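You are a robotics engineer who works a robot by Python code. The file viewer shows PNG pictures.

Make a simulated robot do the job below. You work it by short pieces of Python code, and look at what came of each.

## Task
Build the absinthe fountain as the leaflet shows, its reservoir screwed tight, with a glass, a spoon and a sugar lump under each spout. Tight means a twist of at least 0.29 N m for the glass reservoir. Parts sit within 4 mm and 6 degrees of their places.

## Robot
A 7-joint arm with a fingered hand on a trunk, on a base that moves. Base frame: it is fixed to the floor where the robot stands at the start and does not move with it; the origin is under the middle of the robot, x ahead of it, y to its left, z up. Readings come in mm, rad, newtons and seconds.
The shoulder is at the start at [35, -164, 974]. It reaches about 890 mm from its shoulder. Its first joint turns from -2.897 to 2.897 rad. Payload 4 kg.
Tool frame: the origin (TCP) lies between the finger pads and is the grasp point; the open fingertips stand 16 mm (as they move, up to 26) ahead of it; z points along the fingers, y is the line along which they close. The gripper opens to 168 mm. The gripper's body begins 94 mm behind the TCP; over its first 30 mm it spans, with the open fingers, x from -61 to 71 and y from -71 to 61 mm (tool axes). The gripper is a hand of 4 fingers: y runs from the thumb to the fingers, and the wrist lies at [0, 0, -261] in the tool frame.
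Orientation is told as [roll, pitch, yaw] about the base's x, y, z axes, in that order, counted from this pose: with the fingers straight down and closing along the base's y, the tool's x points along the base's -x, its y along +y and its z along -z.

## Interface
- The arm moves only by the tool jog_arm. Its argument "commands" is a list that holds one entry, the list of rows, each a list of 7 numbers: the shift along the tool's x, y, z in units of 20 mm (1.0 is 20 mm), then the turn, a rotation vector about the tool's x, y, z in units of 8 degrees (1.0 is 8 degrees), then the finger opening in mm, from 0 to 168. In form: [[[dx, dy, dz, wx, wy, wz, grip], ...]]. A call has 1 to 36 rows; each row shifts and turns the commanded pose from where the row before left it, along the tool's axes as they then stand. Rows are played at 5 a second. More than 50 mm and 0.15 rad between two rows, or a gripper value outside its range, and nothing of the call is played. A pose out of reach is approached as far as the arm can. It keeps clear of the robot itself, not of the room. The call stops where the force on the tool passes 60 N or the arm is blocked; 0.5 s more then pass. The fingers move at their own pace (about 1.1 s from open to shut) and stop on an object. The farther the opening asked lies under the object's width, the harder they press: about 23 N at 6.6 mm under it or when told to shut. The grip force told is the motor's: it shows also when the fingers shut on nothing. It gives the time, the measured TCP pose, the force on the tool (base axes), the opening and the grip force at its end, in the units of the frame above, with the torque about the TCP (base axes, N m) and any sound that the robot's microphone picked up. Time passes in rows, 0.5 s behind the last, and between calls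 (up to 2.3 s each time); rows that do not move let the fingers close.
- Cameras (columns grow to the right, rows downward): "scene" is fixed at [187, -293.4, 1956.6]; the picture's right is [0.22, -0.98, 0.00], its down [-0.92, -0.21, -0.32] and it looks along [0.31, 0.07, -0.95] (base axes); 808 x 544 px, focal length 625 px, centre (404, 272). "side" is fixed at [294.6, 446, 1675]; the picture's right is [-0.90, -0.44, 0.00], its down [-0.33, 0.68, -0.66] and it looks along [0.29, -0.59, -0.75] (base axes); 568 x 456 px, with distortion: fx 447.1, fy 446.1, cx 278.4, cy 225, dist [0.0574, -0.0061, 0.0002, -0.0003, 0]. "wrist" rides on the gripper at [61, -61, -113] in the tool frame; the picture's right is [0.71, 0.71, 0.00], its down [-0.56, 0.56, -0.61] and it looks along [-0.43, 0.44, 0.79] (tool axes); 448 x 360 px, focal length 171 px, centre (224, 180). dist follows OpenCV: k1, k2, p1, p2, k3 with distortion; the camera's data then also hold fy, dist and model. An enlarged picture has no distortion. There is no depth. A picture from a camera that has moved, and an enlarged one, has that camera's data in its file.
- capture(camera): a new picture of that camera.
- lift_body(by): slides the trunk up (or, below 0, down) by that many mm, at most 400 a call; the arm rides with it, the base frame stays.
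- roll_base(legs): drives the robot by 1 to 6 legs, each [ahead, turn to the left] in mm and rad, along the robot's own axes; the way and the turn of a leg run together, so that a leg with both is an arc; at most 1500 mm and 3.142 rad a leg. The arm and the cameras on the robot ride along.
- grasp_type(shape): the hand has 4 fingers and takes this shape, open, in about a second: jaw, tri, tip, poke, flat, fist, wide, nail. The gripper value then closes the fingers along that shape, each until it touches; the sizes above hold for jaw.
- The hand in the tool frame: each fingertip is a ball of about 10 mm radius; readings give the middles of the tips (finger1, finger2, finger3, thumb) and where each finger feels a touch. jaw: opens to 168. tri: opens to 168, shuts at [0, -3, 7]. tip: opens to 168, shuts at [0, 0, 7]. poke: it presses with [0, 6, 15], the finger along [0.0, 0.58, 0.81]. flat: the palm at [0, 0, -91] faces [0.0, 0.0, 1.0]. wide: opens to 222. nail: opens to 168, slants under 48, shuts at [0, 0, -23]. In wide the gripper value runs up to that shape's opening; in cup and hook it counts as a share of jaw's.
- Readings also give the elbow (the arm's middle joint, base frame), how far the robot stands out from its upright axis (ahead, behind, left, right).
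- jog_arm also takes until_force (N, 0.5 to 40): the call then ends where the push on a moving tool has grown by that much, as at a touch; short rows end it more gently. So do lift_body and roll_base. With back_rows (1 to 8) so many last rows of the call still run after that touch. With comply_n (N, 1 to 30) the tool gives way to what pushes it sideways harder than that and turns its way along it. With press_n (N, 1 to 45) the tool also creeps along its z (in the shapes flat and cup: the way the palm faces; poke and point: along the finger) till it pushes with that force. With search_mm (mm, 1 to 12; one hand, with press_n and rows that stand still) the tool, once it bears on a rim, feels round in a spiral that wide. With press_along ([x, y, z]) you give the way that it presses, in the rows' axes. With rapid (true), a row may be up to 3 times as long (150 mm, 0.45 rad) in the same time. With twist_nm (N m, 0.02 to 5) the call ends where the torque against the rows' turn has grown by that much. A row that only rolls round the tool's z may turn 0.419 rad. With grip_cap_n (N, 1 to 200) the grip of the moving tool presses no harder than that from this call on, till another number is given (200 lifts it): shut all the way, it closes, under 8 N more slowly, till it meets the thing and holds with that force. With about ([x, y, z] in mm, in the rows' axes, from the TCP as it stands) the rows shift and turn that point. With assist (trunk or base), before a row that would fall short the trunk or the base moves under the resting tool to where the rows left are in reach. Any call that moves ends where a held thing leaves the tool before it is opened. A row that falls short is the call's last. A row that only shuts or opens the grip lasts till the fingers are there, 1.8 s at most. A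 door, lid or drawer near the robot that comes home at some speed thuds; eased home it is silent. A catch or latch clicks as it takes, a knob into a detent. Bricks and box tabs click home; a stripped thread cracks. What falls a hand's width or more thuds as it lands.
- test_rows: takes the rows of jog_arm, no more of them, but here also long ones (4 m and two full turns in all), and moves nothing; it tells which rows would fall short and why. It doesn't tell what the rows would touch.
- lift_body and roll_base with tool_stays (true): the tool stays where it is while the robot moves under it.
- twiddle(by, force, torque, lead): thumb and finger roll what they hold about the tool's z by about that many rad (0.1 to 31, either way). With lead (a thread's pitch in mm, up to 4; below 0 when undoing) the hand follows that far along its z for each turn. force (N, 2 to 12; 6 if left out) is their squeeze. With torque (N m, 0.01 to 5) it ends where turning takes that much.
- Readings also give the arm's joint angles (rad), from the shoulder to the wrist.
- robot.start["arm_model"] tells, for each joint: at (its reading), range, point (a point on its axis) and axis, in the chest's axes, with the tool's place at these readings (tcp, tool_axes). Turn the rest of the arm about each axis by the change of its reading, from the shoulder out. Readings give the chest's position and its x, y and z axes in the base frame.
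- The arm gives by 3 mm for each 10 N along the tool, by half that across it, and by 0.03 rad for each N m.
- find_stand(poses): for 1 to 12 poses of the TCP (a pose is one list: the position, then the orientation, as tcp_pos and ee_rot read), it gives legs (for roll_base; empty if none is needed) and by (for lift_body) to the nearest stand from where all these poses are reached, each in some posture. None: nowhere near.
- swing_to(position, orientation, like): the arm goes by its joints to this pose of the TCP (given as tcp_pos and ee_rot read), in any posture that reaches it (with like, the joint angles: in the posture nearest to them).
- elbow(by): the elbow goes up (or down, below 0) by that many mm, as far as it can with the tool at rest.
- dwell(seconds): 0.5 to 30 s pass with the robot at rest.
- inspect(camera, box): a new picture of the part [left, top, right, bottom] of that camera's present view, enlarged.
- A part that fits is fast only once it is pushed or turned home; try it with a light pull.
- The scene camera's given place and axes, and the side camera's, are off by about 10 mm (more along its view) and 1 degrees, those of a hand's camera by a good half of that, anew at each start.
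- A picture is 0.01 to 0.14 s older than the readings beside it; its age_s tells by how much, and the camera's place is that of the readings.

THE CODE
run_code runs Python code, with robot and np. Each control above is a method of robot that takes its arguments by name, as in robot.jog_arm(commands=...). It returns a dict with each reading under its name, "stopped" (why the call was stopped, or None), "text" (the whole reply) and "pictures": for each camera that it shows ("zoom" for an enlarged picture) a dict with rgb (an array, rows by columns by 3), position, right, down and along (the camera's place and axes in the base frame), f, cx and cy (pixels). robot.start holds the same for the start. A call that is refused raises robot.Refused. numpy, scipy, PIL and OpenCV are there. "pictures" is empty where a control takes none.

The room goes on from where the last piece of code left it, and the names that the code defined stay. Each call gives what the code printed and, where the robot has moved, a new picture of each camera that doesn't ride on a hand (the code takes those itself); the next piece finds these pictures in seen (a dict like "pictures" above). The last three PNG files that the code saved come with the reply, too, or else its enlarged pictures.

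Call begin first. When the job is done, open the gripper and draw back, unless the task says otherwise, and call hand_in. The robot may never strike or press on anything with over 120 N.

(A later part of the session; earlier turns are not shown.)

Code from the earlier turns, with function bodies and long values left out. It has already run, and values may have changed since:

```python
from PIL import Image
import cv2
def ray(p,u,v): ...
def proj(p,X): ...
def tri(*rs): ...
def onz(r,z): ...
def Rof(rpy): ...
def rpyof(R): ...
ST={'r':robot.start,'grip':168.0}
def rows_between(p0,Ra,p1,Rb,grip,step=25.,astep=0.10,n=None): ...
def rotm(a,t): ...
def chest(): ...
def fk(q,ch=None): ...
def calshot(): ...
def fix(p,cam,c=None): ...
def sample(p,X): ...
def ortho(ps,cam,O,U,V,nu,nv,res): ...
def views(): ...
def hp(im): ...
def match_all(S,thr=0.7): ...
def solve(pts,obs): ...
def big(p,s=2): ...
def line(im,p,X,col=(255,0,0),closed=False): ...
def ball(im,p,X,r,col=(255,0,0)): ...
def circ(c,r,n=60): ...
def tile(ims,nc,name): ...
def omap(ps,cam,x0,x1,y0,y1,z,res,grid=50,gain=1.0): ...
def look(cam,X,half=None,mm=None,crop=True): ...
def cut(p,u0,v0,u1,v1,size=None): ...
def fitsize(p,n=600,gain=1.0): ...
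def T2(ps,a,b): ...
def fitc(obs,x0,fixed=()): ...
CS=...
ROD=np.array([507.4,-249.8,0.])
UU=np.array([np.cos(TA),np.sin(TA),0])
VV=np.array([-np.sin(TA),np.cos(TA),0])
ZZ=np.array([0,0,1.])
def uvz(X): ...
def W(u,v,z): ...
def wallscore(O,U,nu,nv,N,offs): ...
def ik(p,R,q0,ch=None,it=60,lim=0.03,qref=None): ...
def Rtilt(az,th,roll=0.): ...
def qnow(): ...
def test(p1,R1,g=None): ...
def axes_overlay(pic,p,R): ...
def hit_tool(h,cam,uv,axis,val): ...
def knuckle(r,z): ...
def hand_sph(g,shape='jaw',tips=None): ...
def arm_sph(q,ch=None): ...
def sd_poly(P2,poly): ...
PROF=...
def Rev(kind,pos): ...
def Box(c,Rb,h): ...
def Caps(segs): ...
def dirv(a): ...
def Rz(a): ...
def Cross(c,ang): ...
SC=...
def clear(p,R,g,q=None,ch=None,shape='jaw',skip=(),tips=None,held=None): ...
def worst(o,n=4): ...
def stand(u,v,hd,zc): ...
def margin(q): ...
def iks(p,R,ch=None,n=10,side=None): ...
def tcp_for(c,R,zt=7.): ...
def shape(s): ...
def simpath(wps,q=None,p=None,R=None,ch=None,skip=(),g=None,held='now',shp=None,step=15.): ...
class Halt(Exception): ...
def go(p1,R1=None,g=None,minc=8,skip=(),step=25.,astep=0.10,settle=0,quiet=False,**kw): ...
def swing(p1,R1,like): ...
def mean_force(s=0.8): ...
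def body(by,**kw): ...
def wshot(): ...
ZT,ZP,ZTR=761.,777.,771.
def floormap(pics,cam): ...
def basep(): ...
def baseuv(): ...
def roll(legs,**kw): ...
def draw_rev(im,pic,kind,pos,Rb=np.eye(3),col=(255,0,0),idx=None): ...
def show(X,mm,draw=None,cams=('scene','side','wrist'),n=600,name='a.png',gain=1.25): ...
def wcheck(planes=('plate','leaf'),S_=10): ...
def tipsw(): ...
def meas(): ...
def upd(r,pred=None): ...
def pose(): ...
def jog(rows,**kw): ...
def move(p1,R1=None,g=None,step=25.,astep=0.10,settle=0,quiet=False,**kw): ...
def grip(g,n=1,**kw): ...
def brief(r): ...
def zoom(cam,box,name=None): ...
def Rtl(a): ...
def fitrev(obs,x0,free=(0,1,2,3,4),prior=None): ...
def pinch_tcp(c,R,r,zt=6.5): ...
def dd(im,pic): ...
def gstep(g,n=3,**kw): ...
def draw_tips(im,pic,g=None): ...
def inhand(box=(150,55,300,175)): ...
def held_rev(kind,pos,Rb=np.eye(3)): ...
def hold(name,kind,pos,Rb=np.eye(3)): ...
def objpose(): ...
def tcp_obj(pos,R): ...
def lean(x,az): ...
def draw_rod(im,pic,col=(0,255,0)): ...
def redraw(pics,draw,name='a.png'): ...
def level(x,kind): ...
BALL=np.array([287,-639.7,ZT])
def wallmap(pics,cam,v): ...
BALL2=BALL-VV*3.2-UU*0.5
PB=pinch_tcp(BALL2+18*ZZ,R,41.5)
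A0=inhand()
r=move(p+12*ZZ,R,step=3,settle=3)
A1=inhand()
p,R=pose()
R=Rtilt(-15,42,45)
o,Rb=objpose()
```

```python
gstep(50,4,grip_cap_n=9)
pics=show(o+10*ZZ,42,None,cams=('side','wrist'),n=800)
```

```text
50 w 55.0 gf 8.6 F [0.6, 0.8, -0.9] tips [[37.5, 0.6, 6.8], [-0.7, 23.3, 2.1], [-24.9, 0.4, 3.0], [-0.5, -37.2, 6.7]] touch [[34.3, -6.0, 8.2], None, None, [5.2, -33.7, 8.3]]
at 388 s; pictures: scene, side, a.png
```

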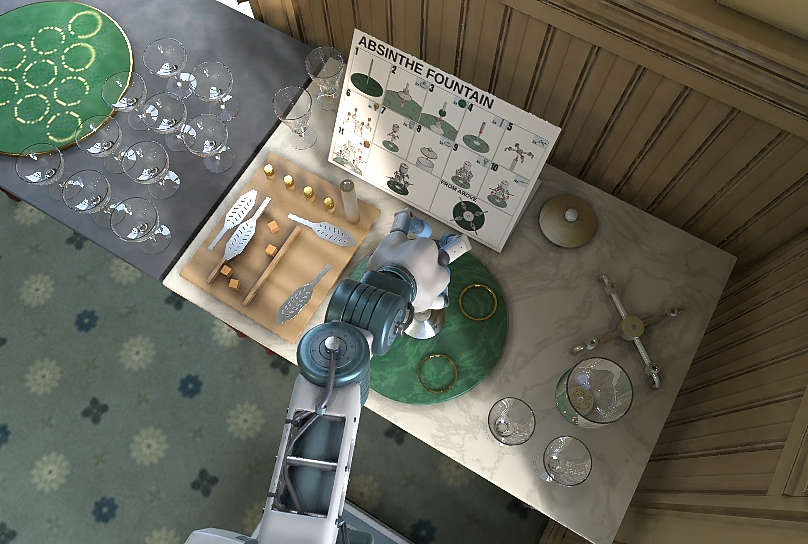

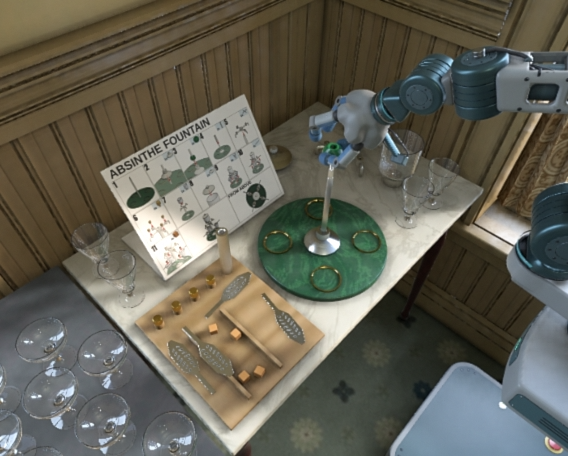

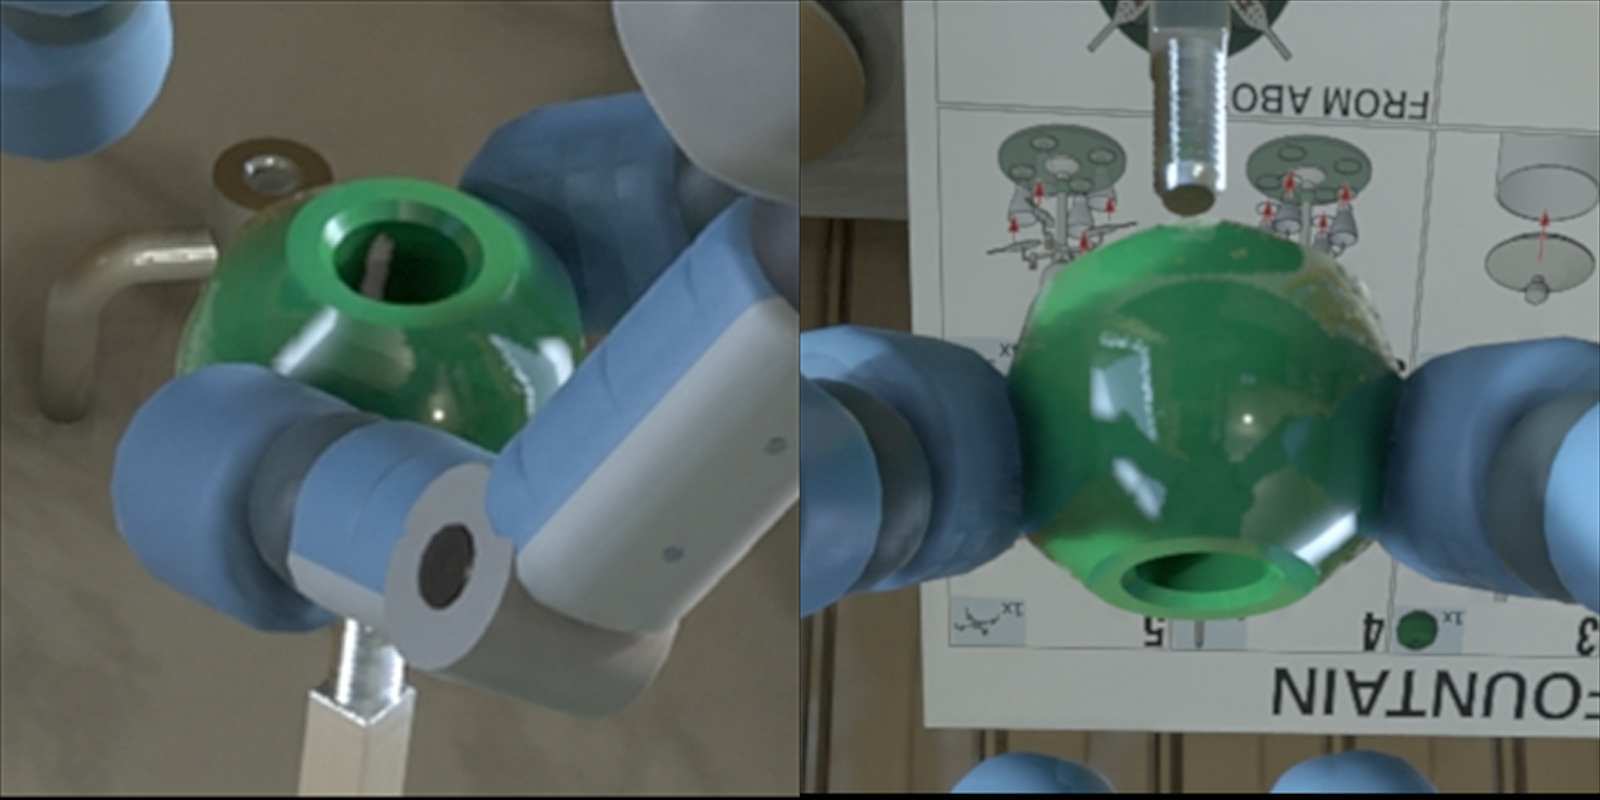

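```python
a,b=pics
def shiftcam(pic,X,uv):
    """move the camera across its view so that X falls on uv"""
    q=dict(pic);d=(np.array(X)-pic['position'])@pic['along'];e=(proj(pic,np.array(X))[0]-np.array(uv))*d/pic['f']
    q['position']=pic['position']+e[0]*pic['right']+e[1]*pic['down'];print('camera shifted by',e);return q
b=shiftcam(b,ROD+1051*ZZ,(388,199))
x,e=fitrev([(a,12,34,[(286,245),(526,262),(400,178),(405,326)]),(b,12,34,[(285,577),(520,575),(400,537),(402,619)]),(a,21.5,17,[(178,370)]),(b,21.5,17,[(203,390),(609,390)])],[*ROD[:2],1062,0,0])
print(x[:3]-ROD,e,lean(x,-15))
redraw([a,b],lambda im,p:(draw_rev(im,p,'ball',x[:3],Rtl(x[3:]),idx=(1,2,3,4,5)),draw_rod(im,p)))
```

```text
camera shifted by [ 1.4 -0.4]
[   1.8    1.8 1060.1] 0.5 lean fwd -0.6 left -1.3
at 388 s; pictures: a.png
```

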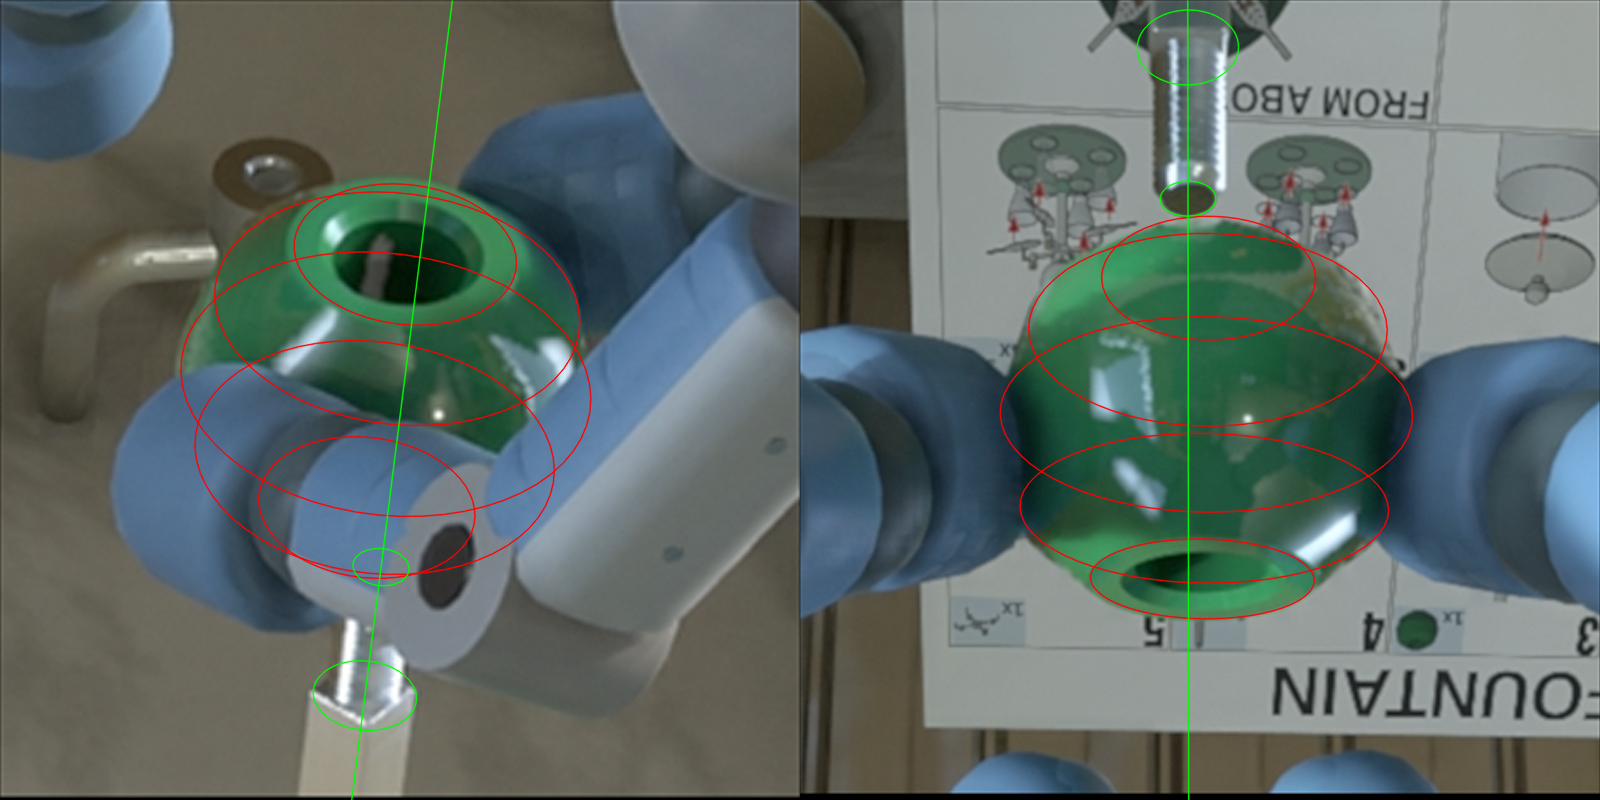

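```python
p,R=pose();hold('_','ball',x[:3],Rtl(x[3:]))
go(tcp_obj(ROD+1056*ZZ,R),R,step=4,minc=0,quiet=True)
r=go(tcp_obj(ROD+1025*ZZ,R),R,skip=('rod',),step=3,until_force=2.5)
if not r['stopped']: r=go(tcp_obj(ROD+960*ZZ,R),R,skip=('rod',),step=5,until_force=2.5)
print(r['fingertips'],r.get('touch'))
o,Rb=objpose()
pics=show(o+25*ZZ,60,lambda im,p:(draw_rev(im,p,'ball',o,Rb,idx=(3,5))),cams=('side','wrist'),n=600)
```

```text
t 392.0 pos [ 521.9 -255.7 1070.9] rot [0.566, -0.488, -1.186] F [ 0.4  0.7 -0.8] M [0.01, -0.02, -0.02] w 54.9 gf 8.2 stop 
    q [0.13, -0.52, -0.08, 2.15, 0.23, 0.35, -0.61] clear [(198.2, 'foot', 'held'), (222.4, 'g1', 'knuckle3'), (243.3, 'tube', 'tip0')]
t 395.2 pos [ 521.7 -255.3 1005.6] rot [0.566, -0.488, -1.188] F [ 0.   0.9 -0.9] M [0.01, -0.08, -0.03] w 54.4 gf 8.9 stop 
    q [0.13, -0.52, 0.05, 2.27, 0.22, 0.12, -0.56] clear [(133.2, 'foot', 'held'), (176.7, 'g1', 'knuckle3'), (182.6, 'plate', 'held')]
[[37.1, 0.2, 6.0], [-0.7, 23.3, 2.1], [-24.9, 0.4, 3.0], [-0.5, -37.2, 6.7]] [[33.0, -6.4, 6.8], None, None, [4.4, -33.5, 7.9]]
at 395 s; pictures: scene, side, a.png
```

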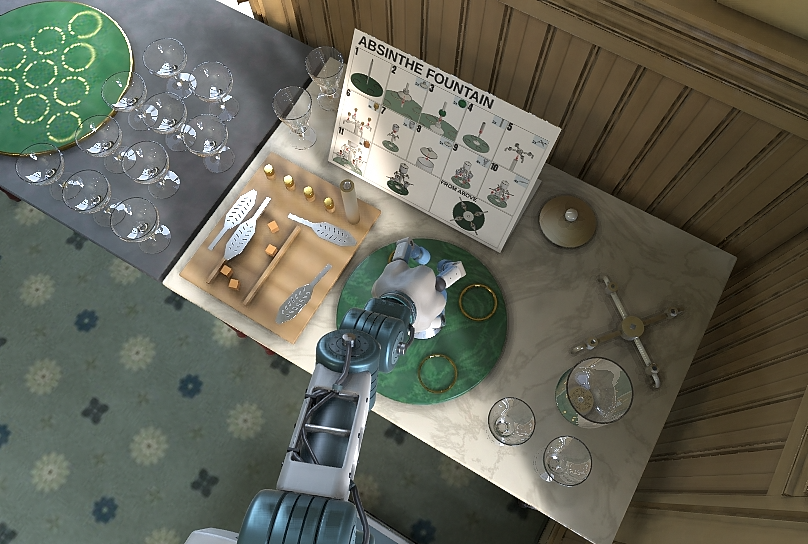

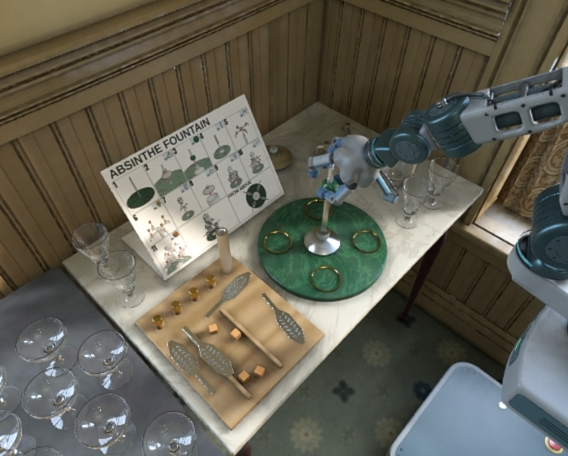

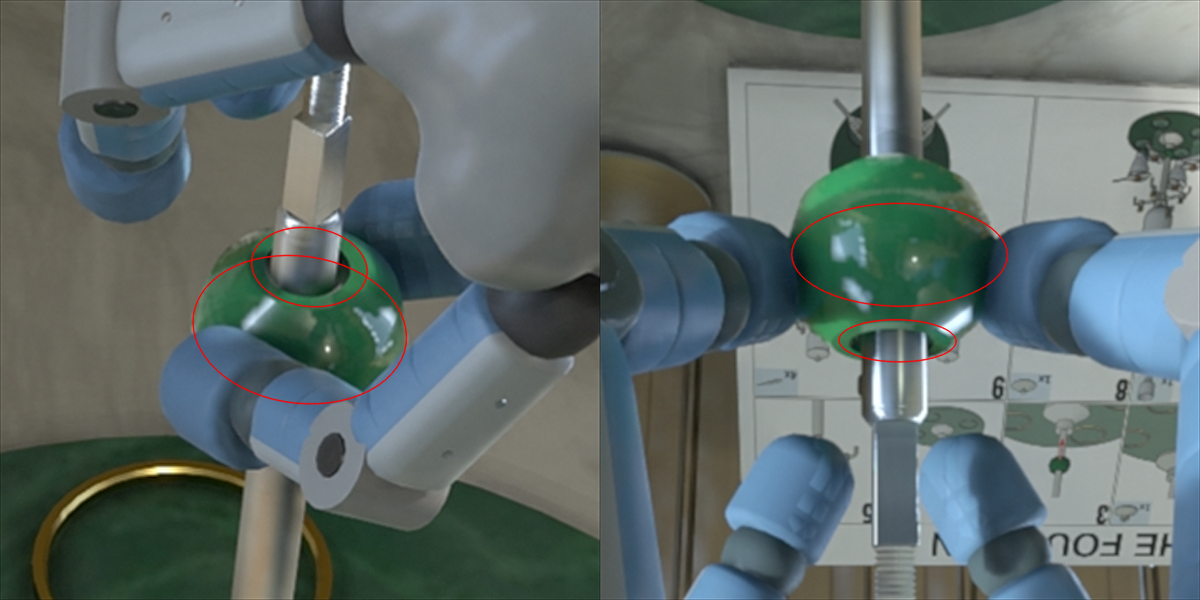

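```python
r=body(-110,until_force=3)
if not r['stopped']: r=body(-35,until_force=2.5)
o,Rb=objpose();print(o-ROD)
if o[2]<830:
    r=grip(76,2,grip_cap_n=20);ST['held']=None;SC['ball']=Rev('ball',ROD+826.5*ZZ)
    p,R=pose()
    go(p+35*ZZ-dirv(-15)*5,R,skip=('ball',),step=8,until_force=3)
    body(140)
    p,R=pose()
    go(p-dirv(-15)*20+110*ZZ,R)
    go(W(-60,120,1170),Rtilt(-5,15,30),g=60)
    roll([(190,0)])
    pics=show(ROD+830*ZZ,60,lambda im,p:(draw_rev(im,p,'ball',SC['ball'].pos,idx=(3,5)),draw_rev(im,p,'foot',SC['foot'].pos,idx=(1,2,5))),cams=('scene','side'),n=600)
```

```text
t 402.9 pos [ 520.8 -254.4  895.6] rot [0.566, -0.488, -1.188] F [ 0.4  1.8 -1.3] M [0.04, -0.04, -0.02] w 54.0 gf 9.5 stop 
t 405.0 pos [ 520.6 -254.5  874.2] rot [0.566, -0.488, -1.188] F [-1.1  0.6  0.8] M [0.01, 0.01, -0.04] w 54.0 gf 9.0 stop the force on the tool changed by as much as was asked; the c
[ -1.4   1.2 828.4]
t 408.2 pos [ 515.6 -253.5  909.4] rot [0.568, -0.49, -1.186] F [-0.9  0.2 -0.2] M [-0.03, 0.0, 0.01] w 76.8 gf 0.0 stop 
    q [0.12, -0.51, -0.05, 2.23, 0.22, 0.25, -0.59] clear [(11.7, 'rod', 'palm'), (25.3, 'foot', 'tip0'), (70.4, 'plate', 'tip3')]
t 410.4 pos [ 515.6 -253.1 1038. ] rot [0.568, -0.488, -1.188] F [-0.1  0.4 -0.1] M [0.0, 0.0, 0.02] w 76.8 gf 0.0 stop 
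t 411.8 pos [ 496.3 -248.3 1147.8] rot [0.565, -0.489, -1.187] F [ 0.3 -0.6 -0.1] M [0.01, -0.01, 0.03] w 76.7 gf 0.1 stop 
    q [0.09, -0.51, -0.25, 2.04, 0.3, 0.63, -0.69] clear [(19.7, 'rod', 'tip0'), (154.8, 'ball', 'tip0'), (187.9, 'foot', 'tip3')]
t 413.7 pos [ 485.9 -117.8 1170.2] rot [0.135, -0.223, -0.626] F [-0.5 -0.1  0.7] M [0.02, 0.03, 0.04] w 58.3 gf 0.1 stop 
    q [-0.19, -0.38, 0.11, 1.38, 0.48, 1.39, -1.18] clear [(72.5, 'rod', 'tip3'), (250.7, 'table', 'link1'), (255.2, 'g1', 'link1')]
t 415.5 pos [ 667.5 -176.5 1170.8] rot [0.135, -0.223, -0.626] F [-1.4  0.5 -0.3] M [0.02, 0.02, -0.01] w 58.3 gf 0.0 stop 
    base (np.float64(-467.0), np.float64(-77.7), np.float64(-18.2)) out [662.0, 255.0, 282.0, 267.0]
at 415 s; pictures: scene, side, a.png
```

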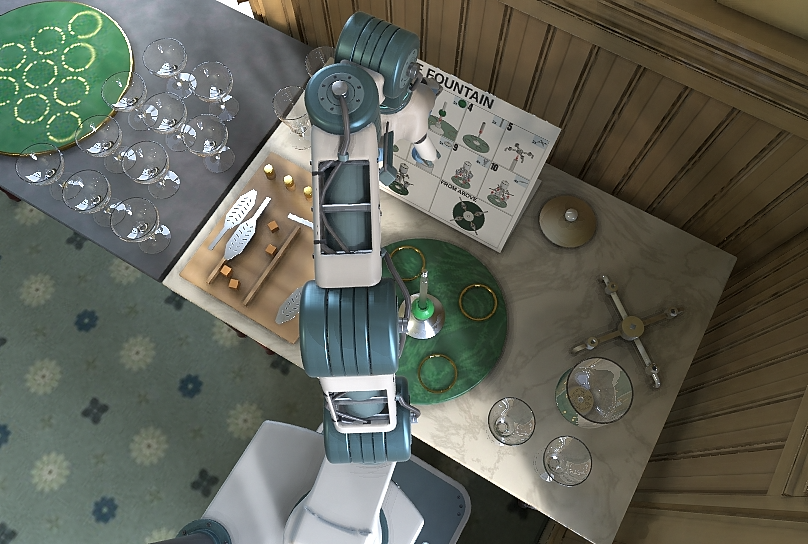

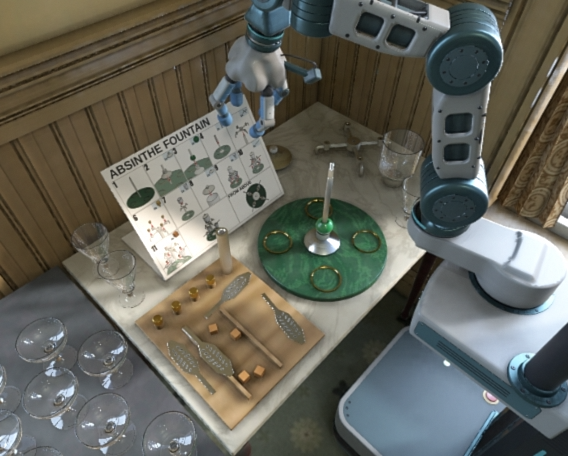

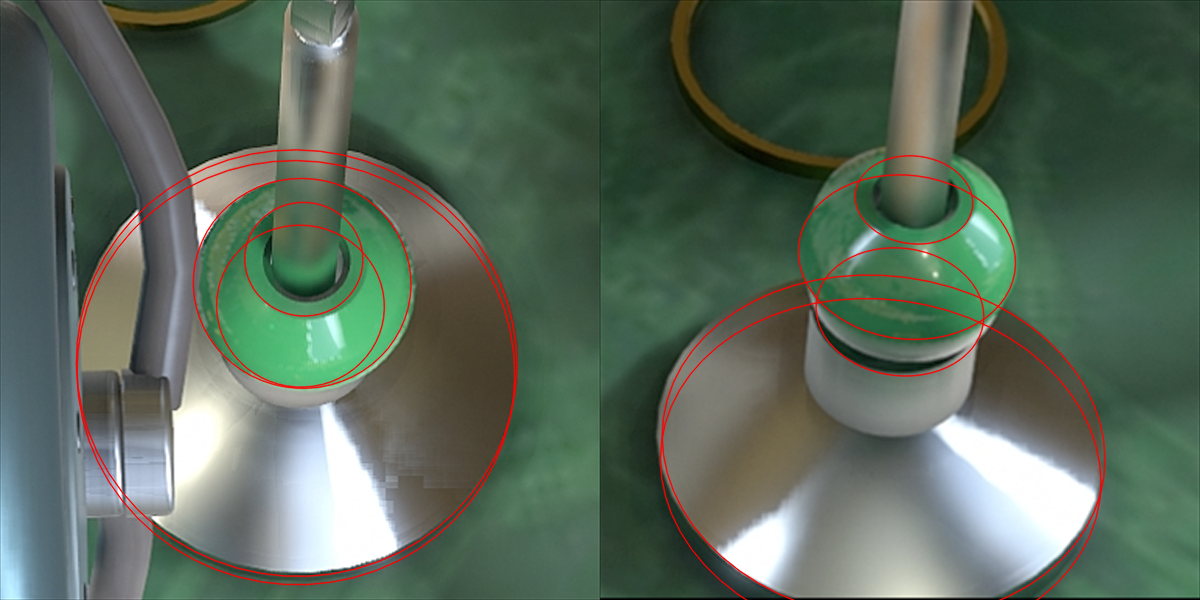

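```python
TUBE=np.array([684,-67.6,ZTR])
R=Rtilt(5,0,45)
go(tcp_for(TUBE+300*ZZ,R),R,g=56)
go(tcp_for(TUBE+175*ZZ,R),R,settle=1)
pics=show(TUBE+140*ZZ,45,lambda im,p:(draw_rev(im,p,'tube',TUBE),draw_tips(im,p)),cams=('side','wrist'),n=600)
```

```text
t 417.4 pos [ 683.3  -67.2 1077.9] rot [-0.002, -0.003, -0.694] F [ 0.  -0.7  0. ] M [0.02, -0.01, -0.01] w 57.0 gf 0.1 stop 
    q [-0.11, -0.61, 0.55, 1.06, 0.07, 1.53, -0.55] clear [(135.7, 'g1', 'link1'), (142.3, 'tube', 'tip0'), (150.8, 'plate', 'link1')]
t 418.8 pos [684.1 -66.6 953.7] rot [-0.001, -0.001, -0.694] F [ 0.   0.  -0.7] M [0.0, -0.01, 0.01] w 57.0 gf 0.1 stop 
    q [-0.07, -0.65, 0.63, 1.36, 0.0, 1.15, -0.48] clear [(25.2, 'tube', 'tip0'), (115.8, 'g1', 'link1'), (119.7, 'leaflet', 'tip2')]
at 419 s; pictures: scene, side, a.png
```

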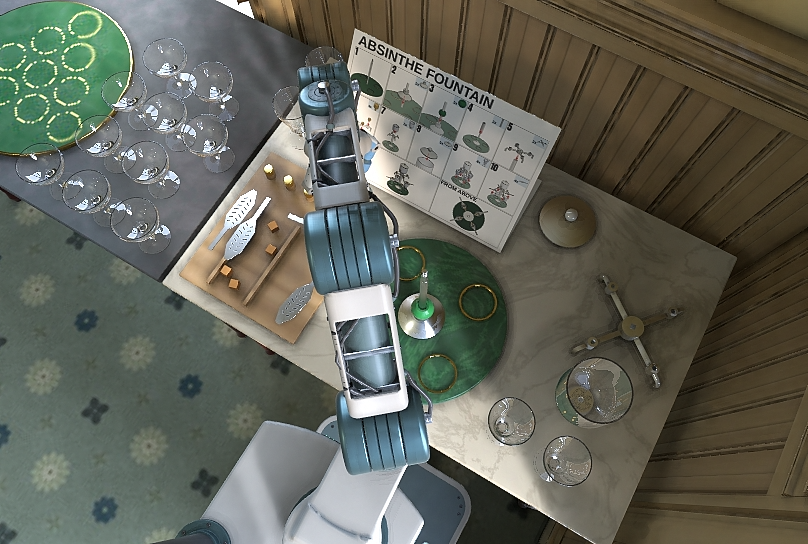

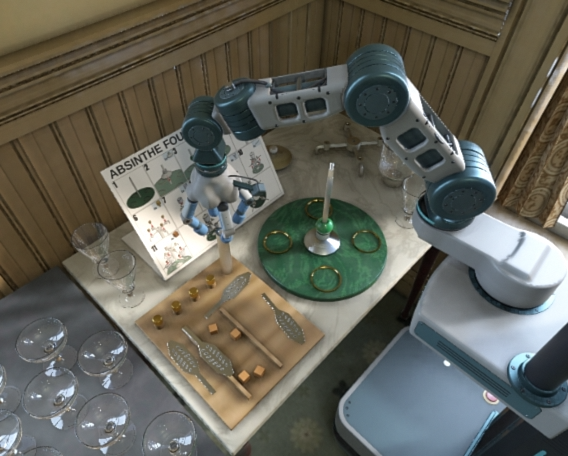

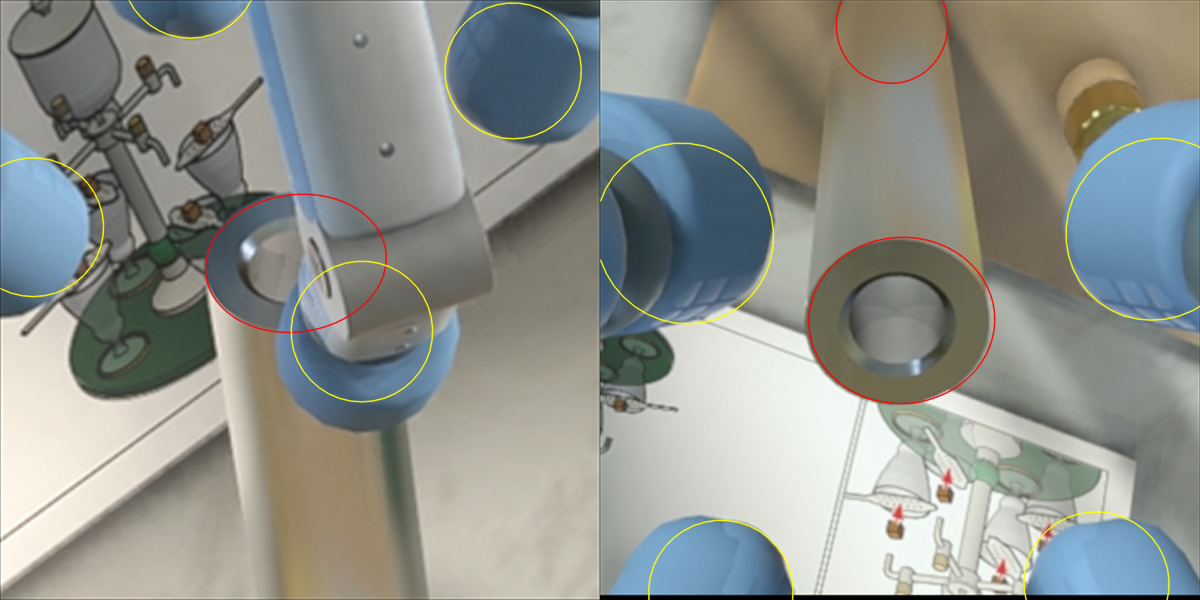

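```python
go(tcp_for(TUBE+124*ZZ,R),R,step=8,skip=('tube',),until_force=2.5)
gstep(32,2,grip_cap_n=6);gstep(0,4,grip_cap_n=15)
p,R=pose();hold('tube','tube',TUBE)
r=move(p+30*ZZ,R,step=4,until_force=6,settle=1);print(r['fingertips'],mean_force())
o,Rb=objpose()
pics=show(o+60*ZZ,100,lambda im,p:(draw_rev(im,p,'tube',o,Rb)),cams=('side','wrist'),n=600)
```

```text
t 421.3 pos [684.1 -67.6 902.1] rot [-0.001, -0.001, -0.694] F [ 0.7 -0.2 -0.9] M [-0.01, 0.01, 0.0] w 57.0 gf 0.0 stop 
    q [-0.05, -0.66, 0.71, 1.42, 0.0, 1.02, -0.48] clear [(83.4, 'key3', 'tip1'), (94.6, 'leaflet', 'tip2'), (98.7, 'leafbase', 'tip2')]
32 w 32.1 gf 0.0 F [0.0, 0.3, 0.1] tips [[26.6, 0.0, 6.7], [-0.7, 27.6, 7.6], [-27.1, 0.0, 7.0], [0.5, -26.1, 7.3]] touch None
0 w 22.7 gf 14.8 F [0.1, 0.5, 0.6] tips [[20.3, 0.4, 6.6], [-0.2, 20.1, 5.9], [-19.6, -0.1, 5.5], [0.1, -19.8, 5.6]] touch [[13.2, -0.9, 6.9], [-0.1, 13.0, 6.4], [-12.8, -0.2, 5.9], [0.3, -12.9, 6.3]]
t 427.2 pos [684.5 -68.4 931.6] rot [0.001, 0.0, -0.698] F [-0.8 -1.1 -1.7] M [0.02, -0.02, 0.0] w 22.7 gf 14.8 stop 
[[20.3, 0.4, 6.6], [-0.2, 20.1, 5.9], [-19.6, -0.1, 5.5], [0.1, -19.8, 5.6]] (array([-0.8,  0.3, -1.4]), array([0., 0., 0.]))
at 428 s; pictures: scene, side, a.png
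```

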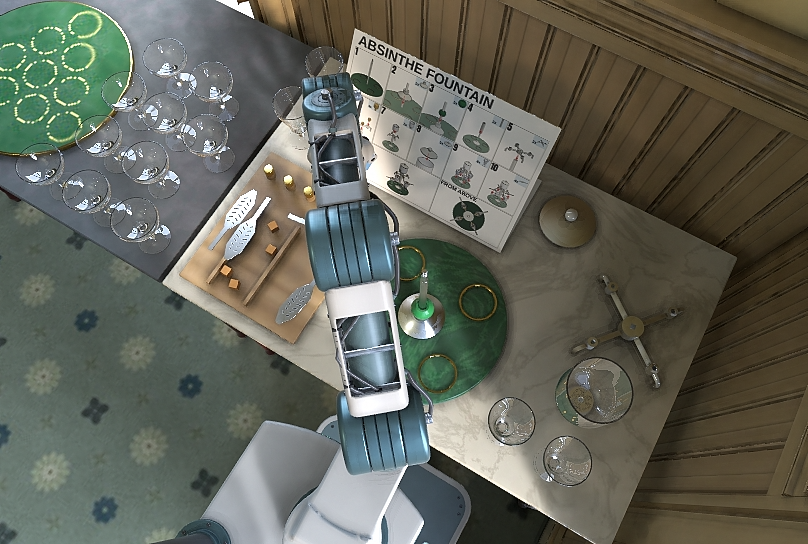

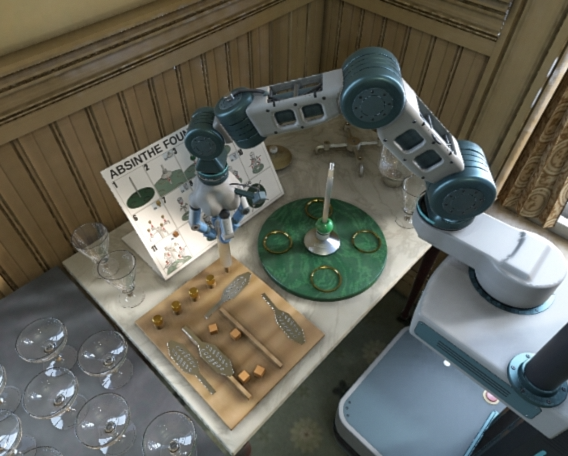

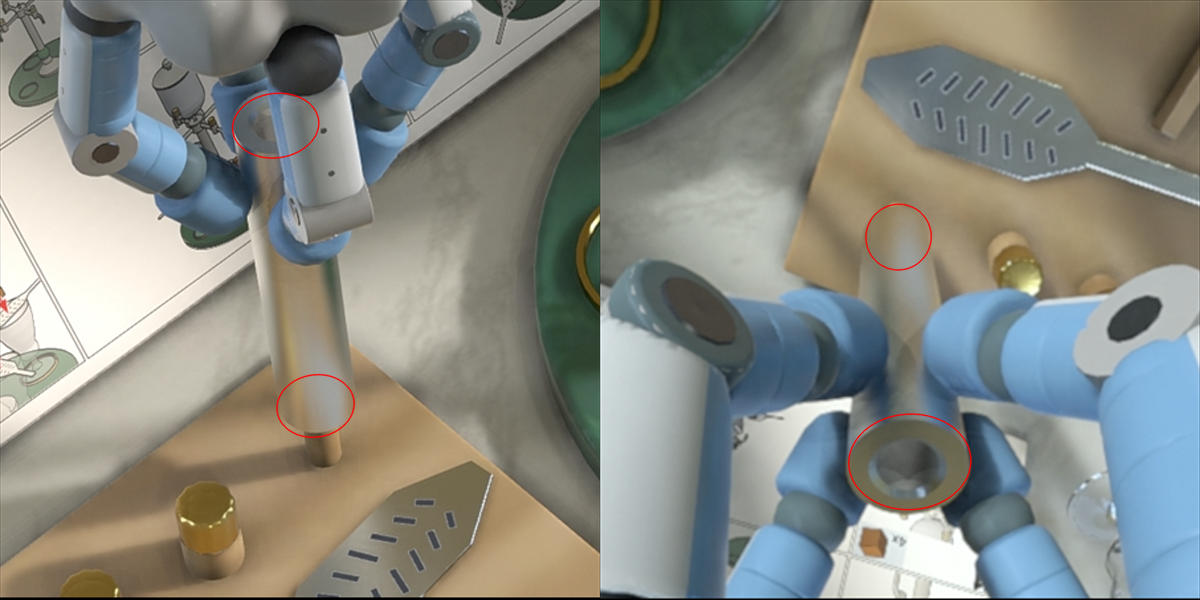

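```python
p,R=pose()
r=go(p+135*ZZ,R,step=5,until_force=5)
peg=show([684,-67.6,810],70,None,cams=('side',),name=None)
R=Rtilt(-5,0,45)
go(tcp_obj(ROD+1075*ZZ+VV*120+UU*20,R),R)
go(tcp_obj(ROD+1063*ZZ,R),R,step=15,settle=2,minc=5)
o,Rb=objpose()
pics=show(o+60*ZZ,100,None,cams=('side','wrist'),n=800,name=None)
pics2=show(o,32,None,cams=('side','wrist'),n=800,name=None)
redraw(pics2,lambda im,p:(draw_rev(im,p,'tube',o,Rb),draw_rod(im,p)),'a.png')
redraw(pics,lambda im,p:(draw_rev(im,p,'tube',o,Rb),draw_rod(im,p)),'b.png')
Image.fromarray(peg[0]['rgb']).save('c.png')
```

```text
t 433.8 pos [ 685.3  -68.1 1065.9] rot [0.001, 0.0, -0.698] F [-0.2  0.1 -2.7] M [0.02, 0.04, -0.02] w 22.7 gf 15.3 stop 
    q [-0.15, -0.53, 0.53, 1.13, 0.0, 1.48, -0.51] clear [(33.4, 'key3', 'held'), (41.5, 'sock3', 'held'), (43.6, 'tray', 'held')]
t 436.1 pos [ 561.8 -141.8 1206.6] rot [0.002, 0.001, -0.875] F [ 0.5 -0.1 -1.4] M [-0.01, 0.01, 0.0] w 22.7 gf 14.8 stop 
    q [-0.06, -0.59, 0.04, 1.3, 0.01, 1.8, -0.37] clear [(107.6, 'rod', 'held'), (122.2, 'g1', 'link1'), (147.3, 'key3', 'held')]
t 438.8 pos [ 508.  -250.6 1194.3] rot [0.0, 0.001, -0.873] F [ 0.5  0.4 -1.6] M [0.0, 0.01, 0.03] w 22.9 gf 15.0 stop 
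    q [0.18, -0.61, -0.18, 1.59, 0.01, 1.74, -0.58] clear [(13.3, 'rod', 'held'), (99.8, 'g1', 'link1'), (153.4, 'plate', 'link1')]
at 439 s; pictures: scene, side, a.png, b.png, c.png
```

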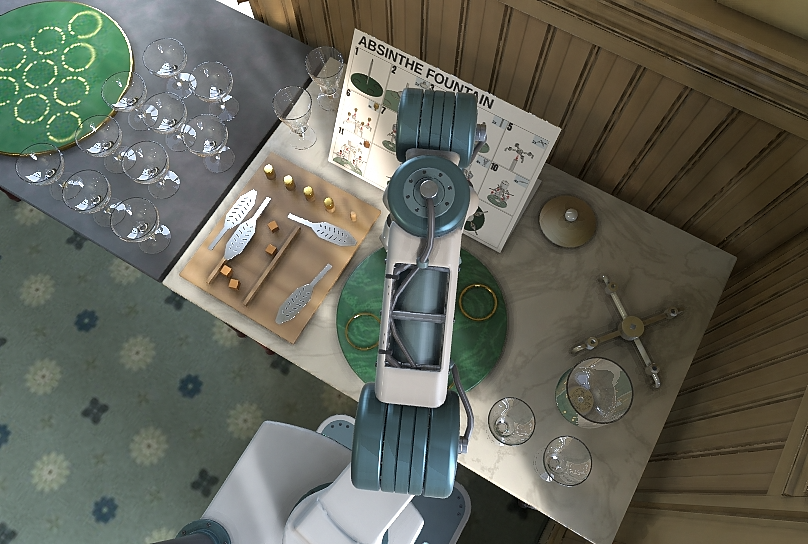

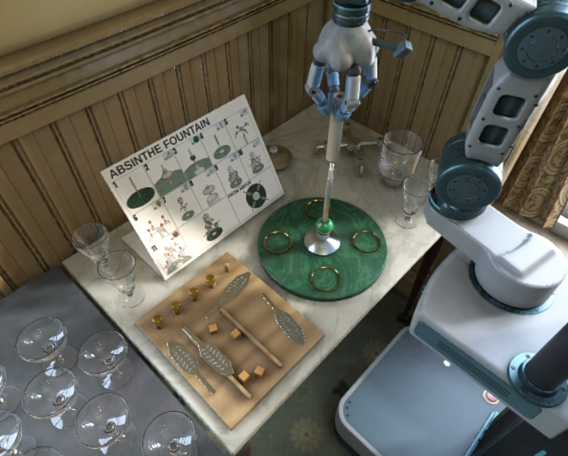

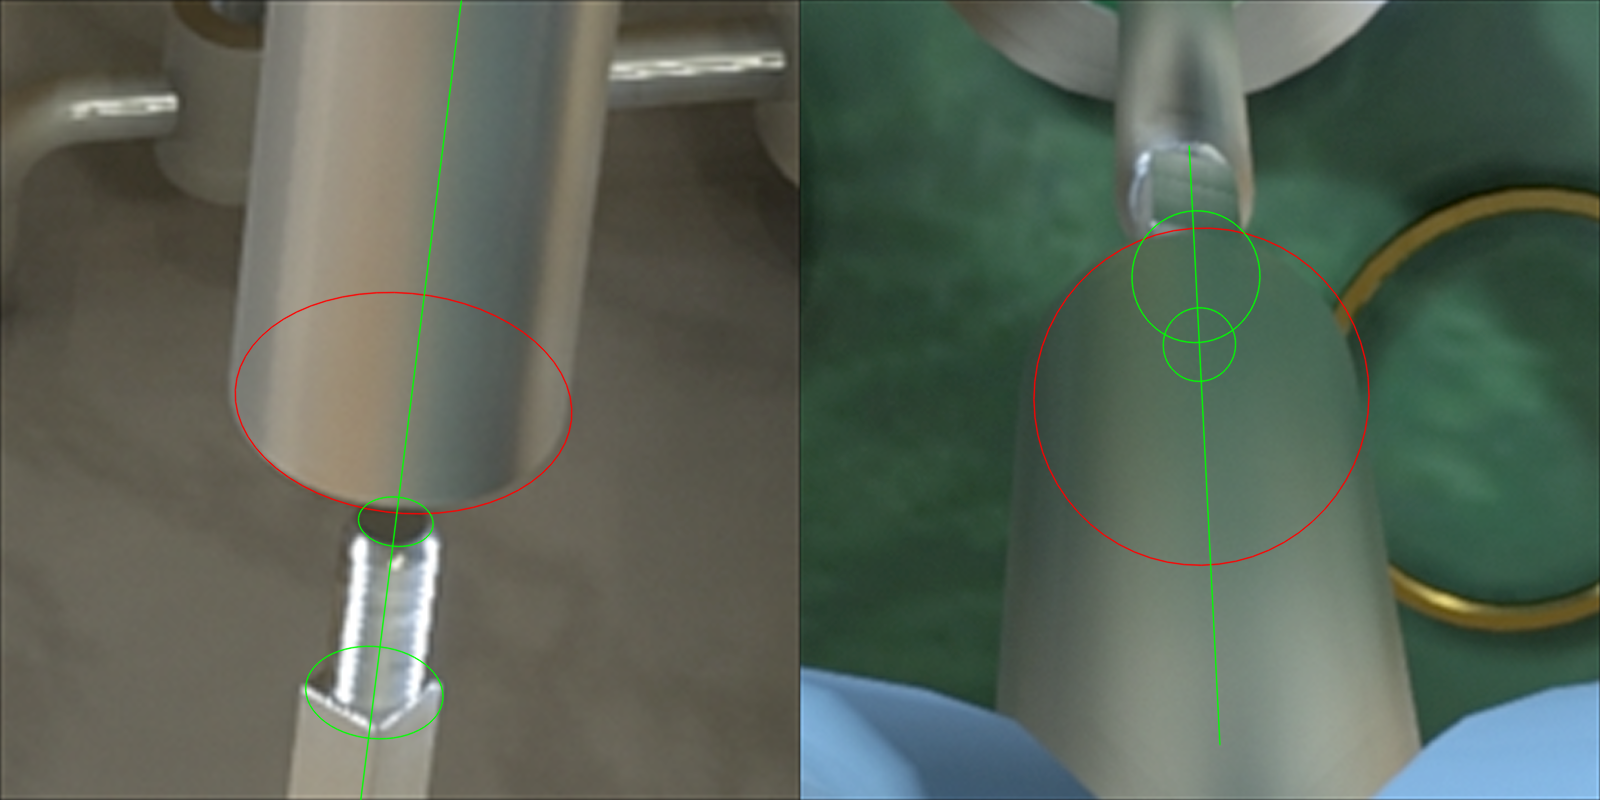

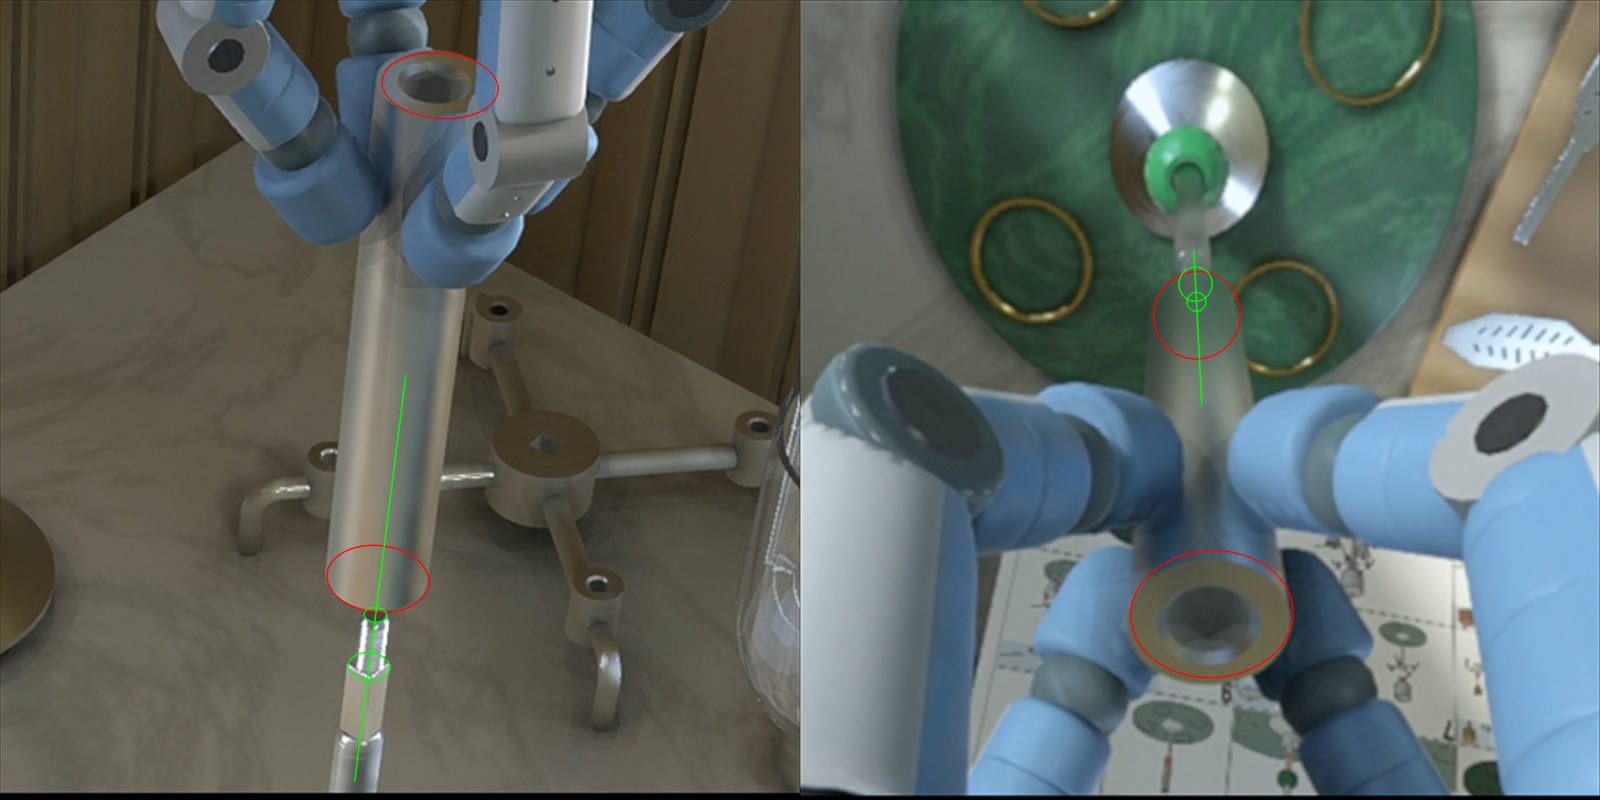

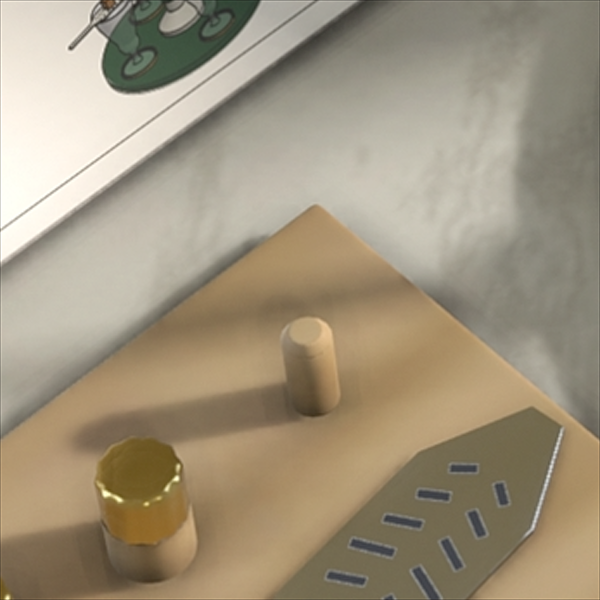

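```python
PROF['peg']=[(0,0),(6.2,0),(6.2,32),(0,32)];SC['peg']=Rev('peg',TUBE)
tgt=ROD-dirv(-5)*0.5
r=go(tcp_obj(tgt+1000*ZZ,R),R,skip=('rod',),step=4,until_force=3)
if not r['stopped']: r=go(tcp_obj(tgt+875*ZZ,R),R,skip=('rod','ball'),step=5,until_force=3)
if not r['stopped']: r=go(tcp_obj(tgt+855*ZZ,R),R,skip=('rod','ball'),step=1.5,until_force=3)
o,Rb=objpose();print(o-ROD,mean_force())
pics=show(ROD+950*ZZ,120,lambda im,p:(draw_rev(im,p,'tube',o,Rb)),cams=('side','wrist'),n=700)
```

```text
t 442.4 pos [ 507.  -250.  1130.5] rot [0.0, 0.0, -0.873] F [-0.6 -0.7 -1. ] M [0.01, 0.01, -0.03] w 22.9 gf 15.5 stop 
    q [0.27, -0.74, -0.2, 1.83, -0.02, 1.52, -0.52] clear [(98.4, 'g1', 'link1'), (139.5, 'ball', 'held'), (158.5, 'table', 'link1')]
t 448.0 pos [ 506.5 -250.6 1005.3] rot [0.0, 0.001, -0.873] F [-0.4 -0.2 -0.8] M [0.02, 0.0, -0.01] w 23.3 gf 14.6 stop 
    q [0.3, -0.78, -0.12, 2.18, -0.0, 1.07, -0.52] clear [(48.5, 'foot', 'held'), (92.6, 'g1', 'link1'), (97.9, 'plate', 'held')]
t 450.8 pos [ 506.4 -250.8  990.1] rot [0.0, 0.001, -0.873] F [ 0.4  0.4 -0.5] M [-0.01, -0.02, 0.01] w 23.3 gf 15.0 stop stopped in row 12: the force on the tool changed by as much 
    q [0.3, -0.78, -0.09, 2.22, -0.0, 1.02, -0.52] clear [(28.5, 'foot', 'held'), (77.9, 'plate', 'held'), (92.9, 'g1', 'link1')]
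[ -1.   -0.3 859. ] (array([-0.6, -0.2, -1. ]), array([-0.,  0.,  0.]))
at 452 s; pictures: scene, side, a.png
```

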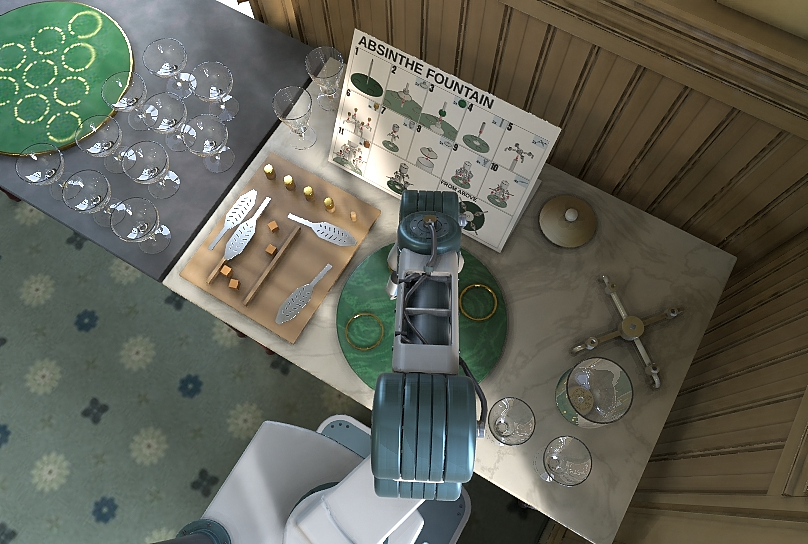

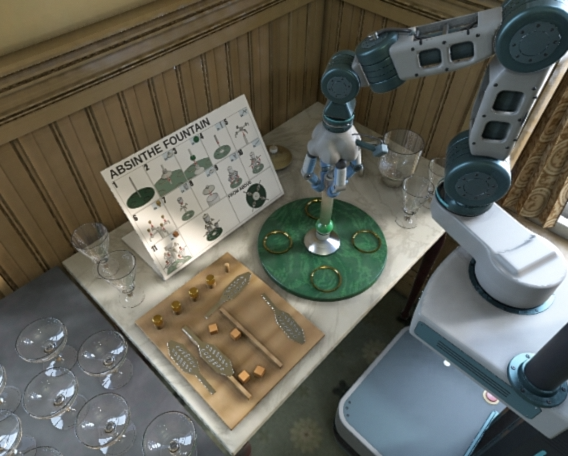

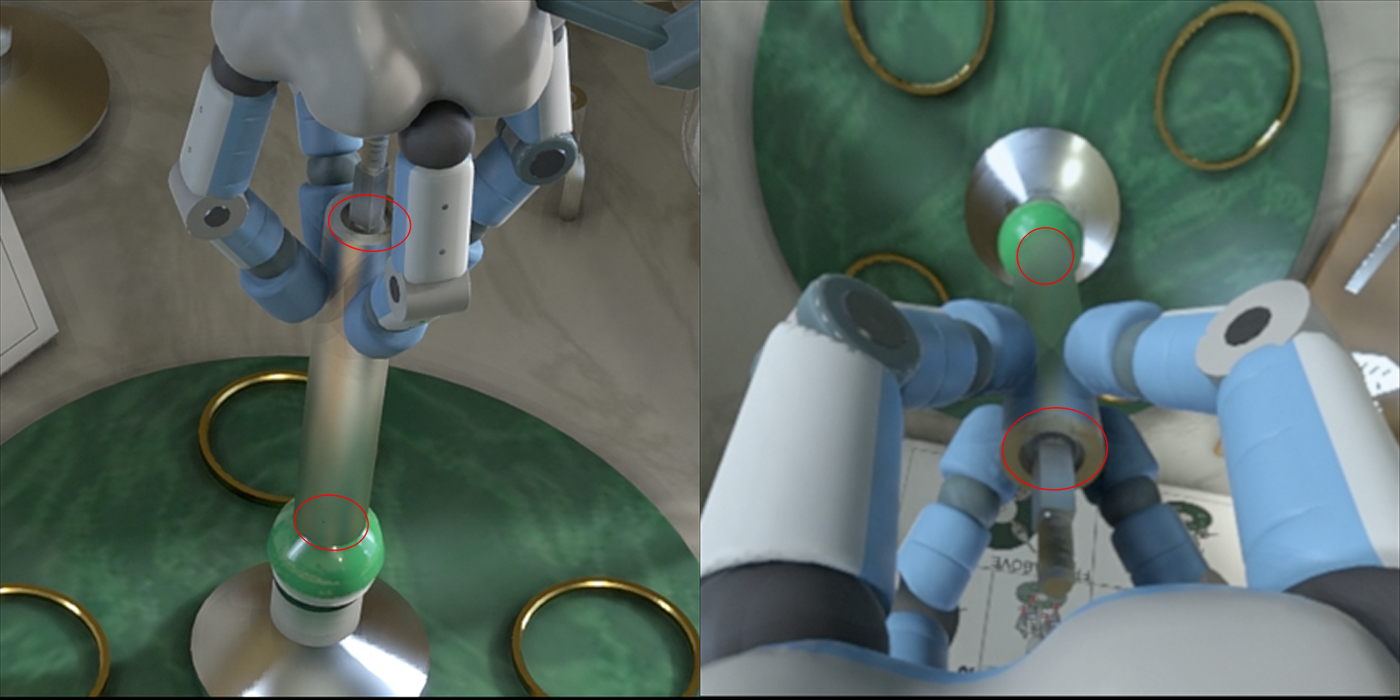

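```python
r=grip(60,2);ST['held']=None;SC['tube']=Rev('tube',ROD+860.5*ZZ)
p,R=pose()
go(p+120*ZZ,R,skip=('tube',),step=15,quiet=True)
go(W(-120,150,1150),R)
c=fitsize(look('scene',ROD+1033*ZZ,mm=30,crop=False),808)
ims=[]
def zmap(cam,X,half,res=0.1,gain=1.3):
    p=zoom0=look(cam,X,mm=half*1.4,crop=False)
    n=int(2*half/res);G=np.array(X,float)+(half-np.arange(n)*res)[:,None,None]*np.array([1.,0,0])+(half-np.arange(n)*res)[None,:,None]*np.array([0,1.,0])
    im,_=sample(p,G);return np.clip(255*(im/255.)**(1/gain),0,255).astype(np.uint8)
def sq(im,half,ang,s,res=0.1,col=(255,0,0),c=(0,0)):
    P=np.array([dirv(ang+90*k)[:2]*s*0.7071+c for k in range(4)]);uv=np.c_[(half-P[:,1])/res,(half-P[:,0])/res]
    cv2.polylines(im,[np.round(uv*16).astype(np.int32)],True,col,1,cv2.LINE_AA,4);return im
ims=[sq(zmap(cam,ROD+1032.6*ZZ,15,0.05),15,27.4+45,8,0.05) for cam in('scene','side')]+[sq(zmap(cam,[570.6,-644.9,803.3],15,0.05),15,33.4+45,9,0.05) for cam in('scene','side')]
tile(ims,2,'a.png')
cs=np.array([c_[0] for c_ in CS]);print(cs.mean(0),[np.degrees(np.arctan2(*(cs[i]-cs[i+2])[[1,0]])).round(2) for i in(0,1)])
```

```text
t 457.3 pos [ 438.1  -70.6 1150.8] rot [0.0, 0.002, -0.874] F [-0.3  0.   0.1] M [0.03, -0.01, 0.0] w 60.7 gf 0.0 stop 
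    q [-0.22, -0.82, -0.35, 1.88, 0.03, 1.61, -0.0] clear [(48.2, 'rod', 'tip2'), (86.7, 'tube', 'tip2'), (95.3, 'g1', 'link1')]
[ 570.5 -644.6  807.6] [np.float64(33.35), np.float64(-56.72)]
at 457 s; pictures: scene, side, a.png
```

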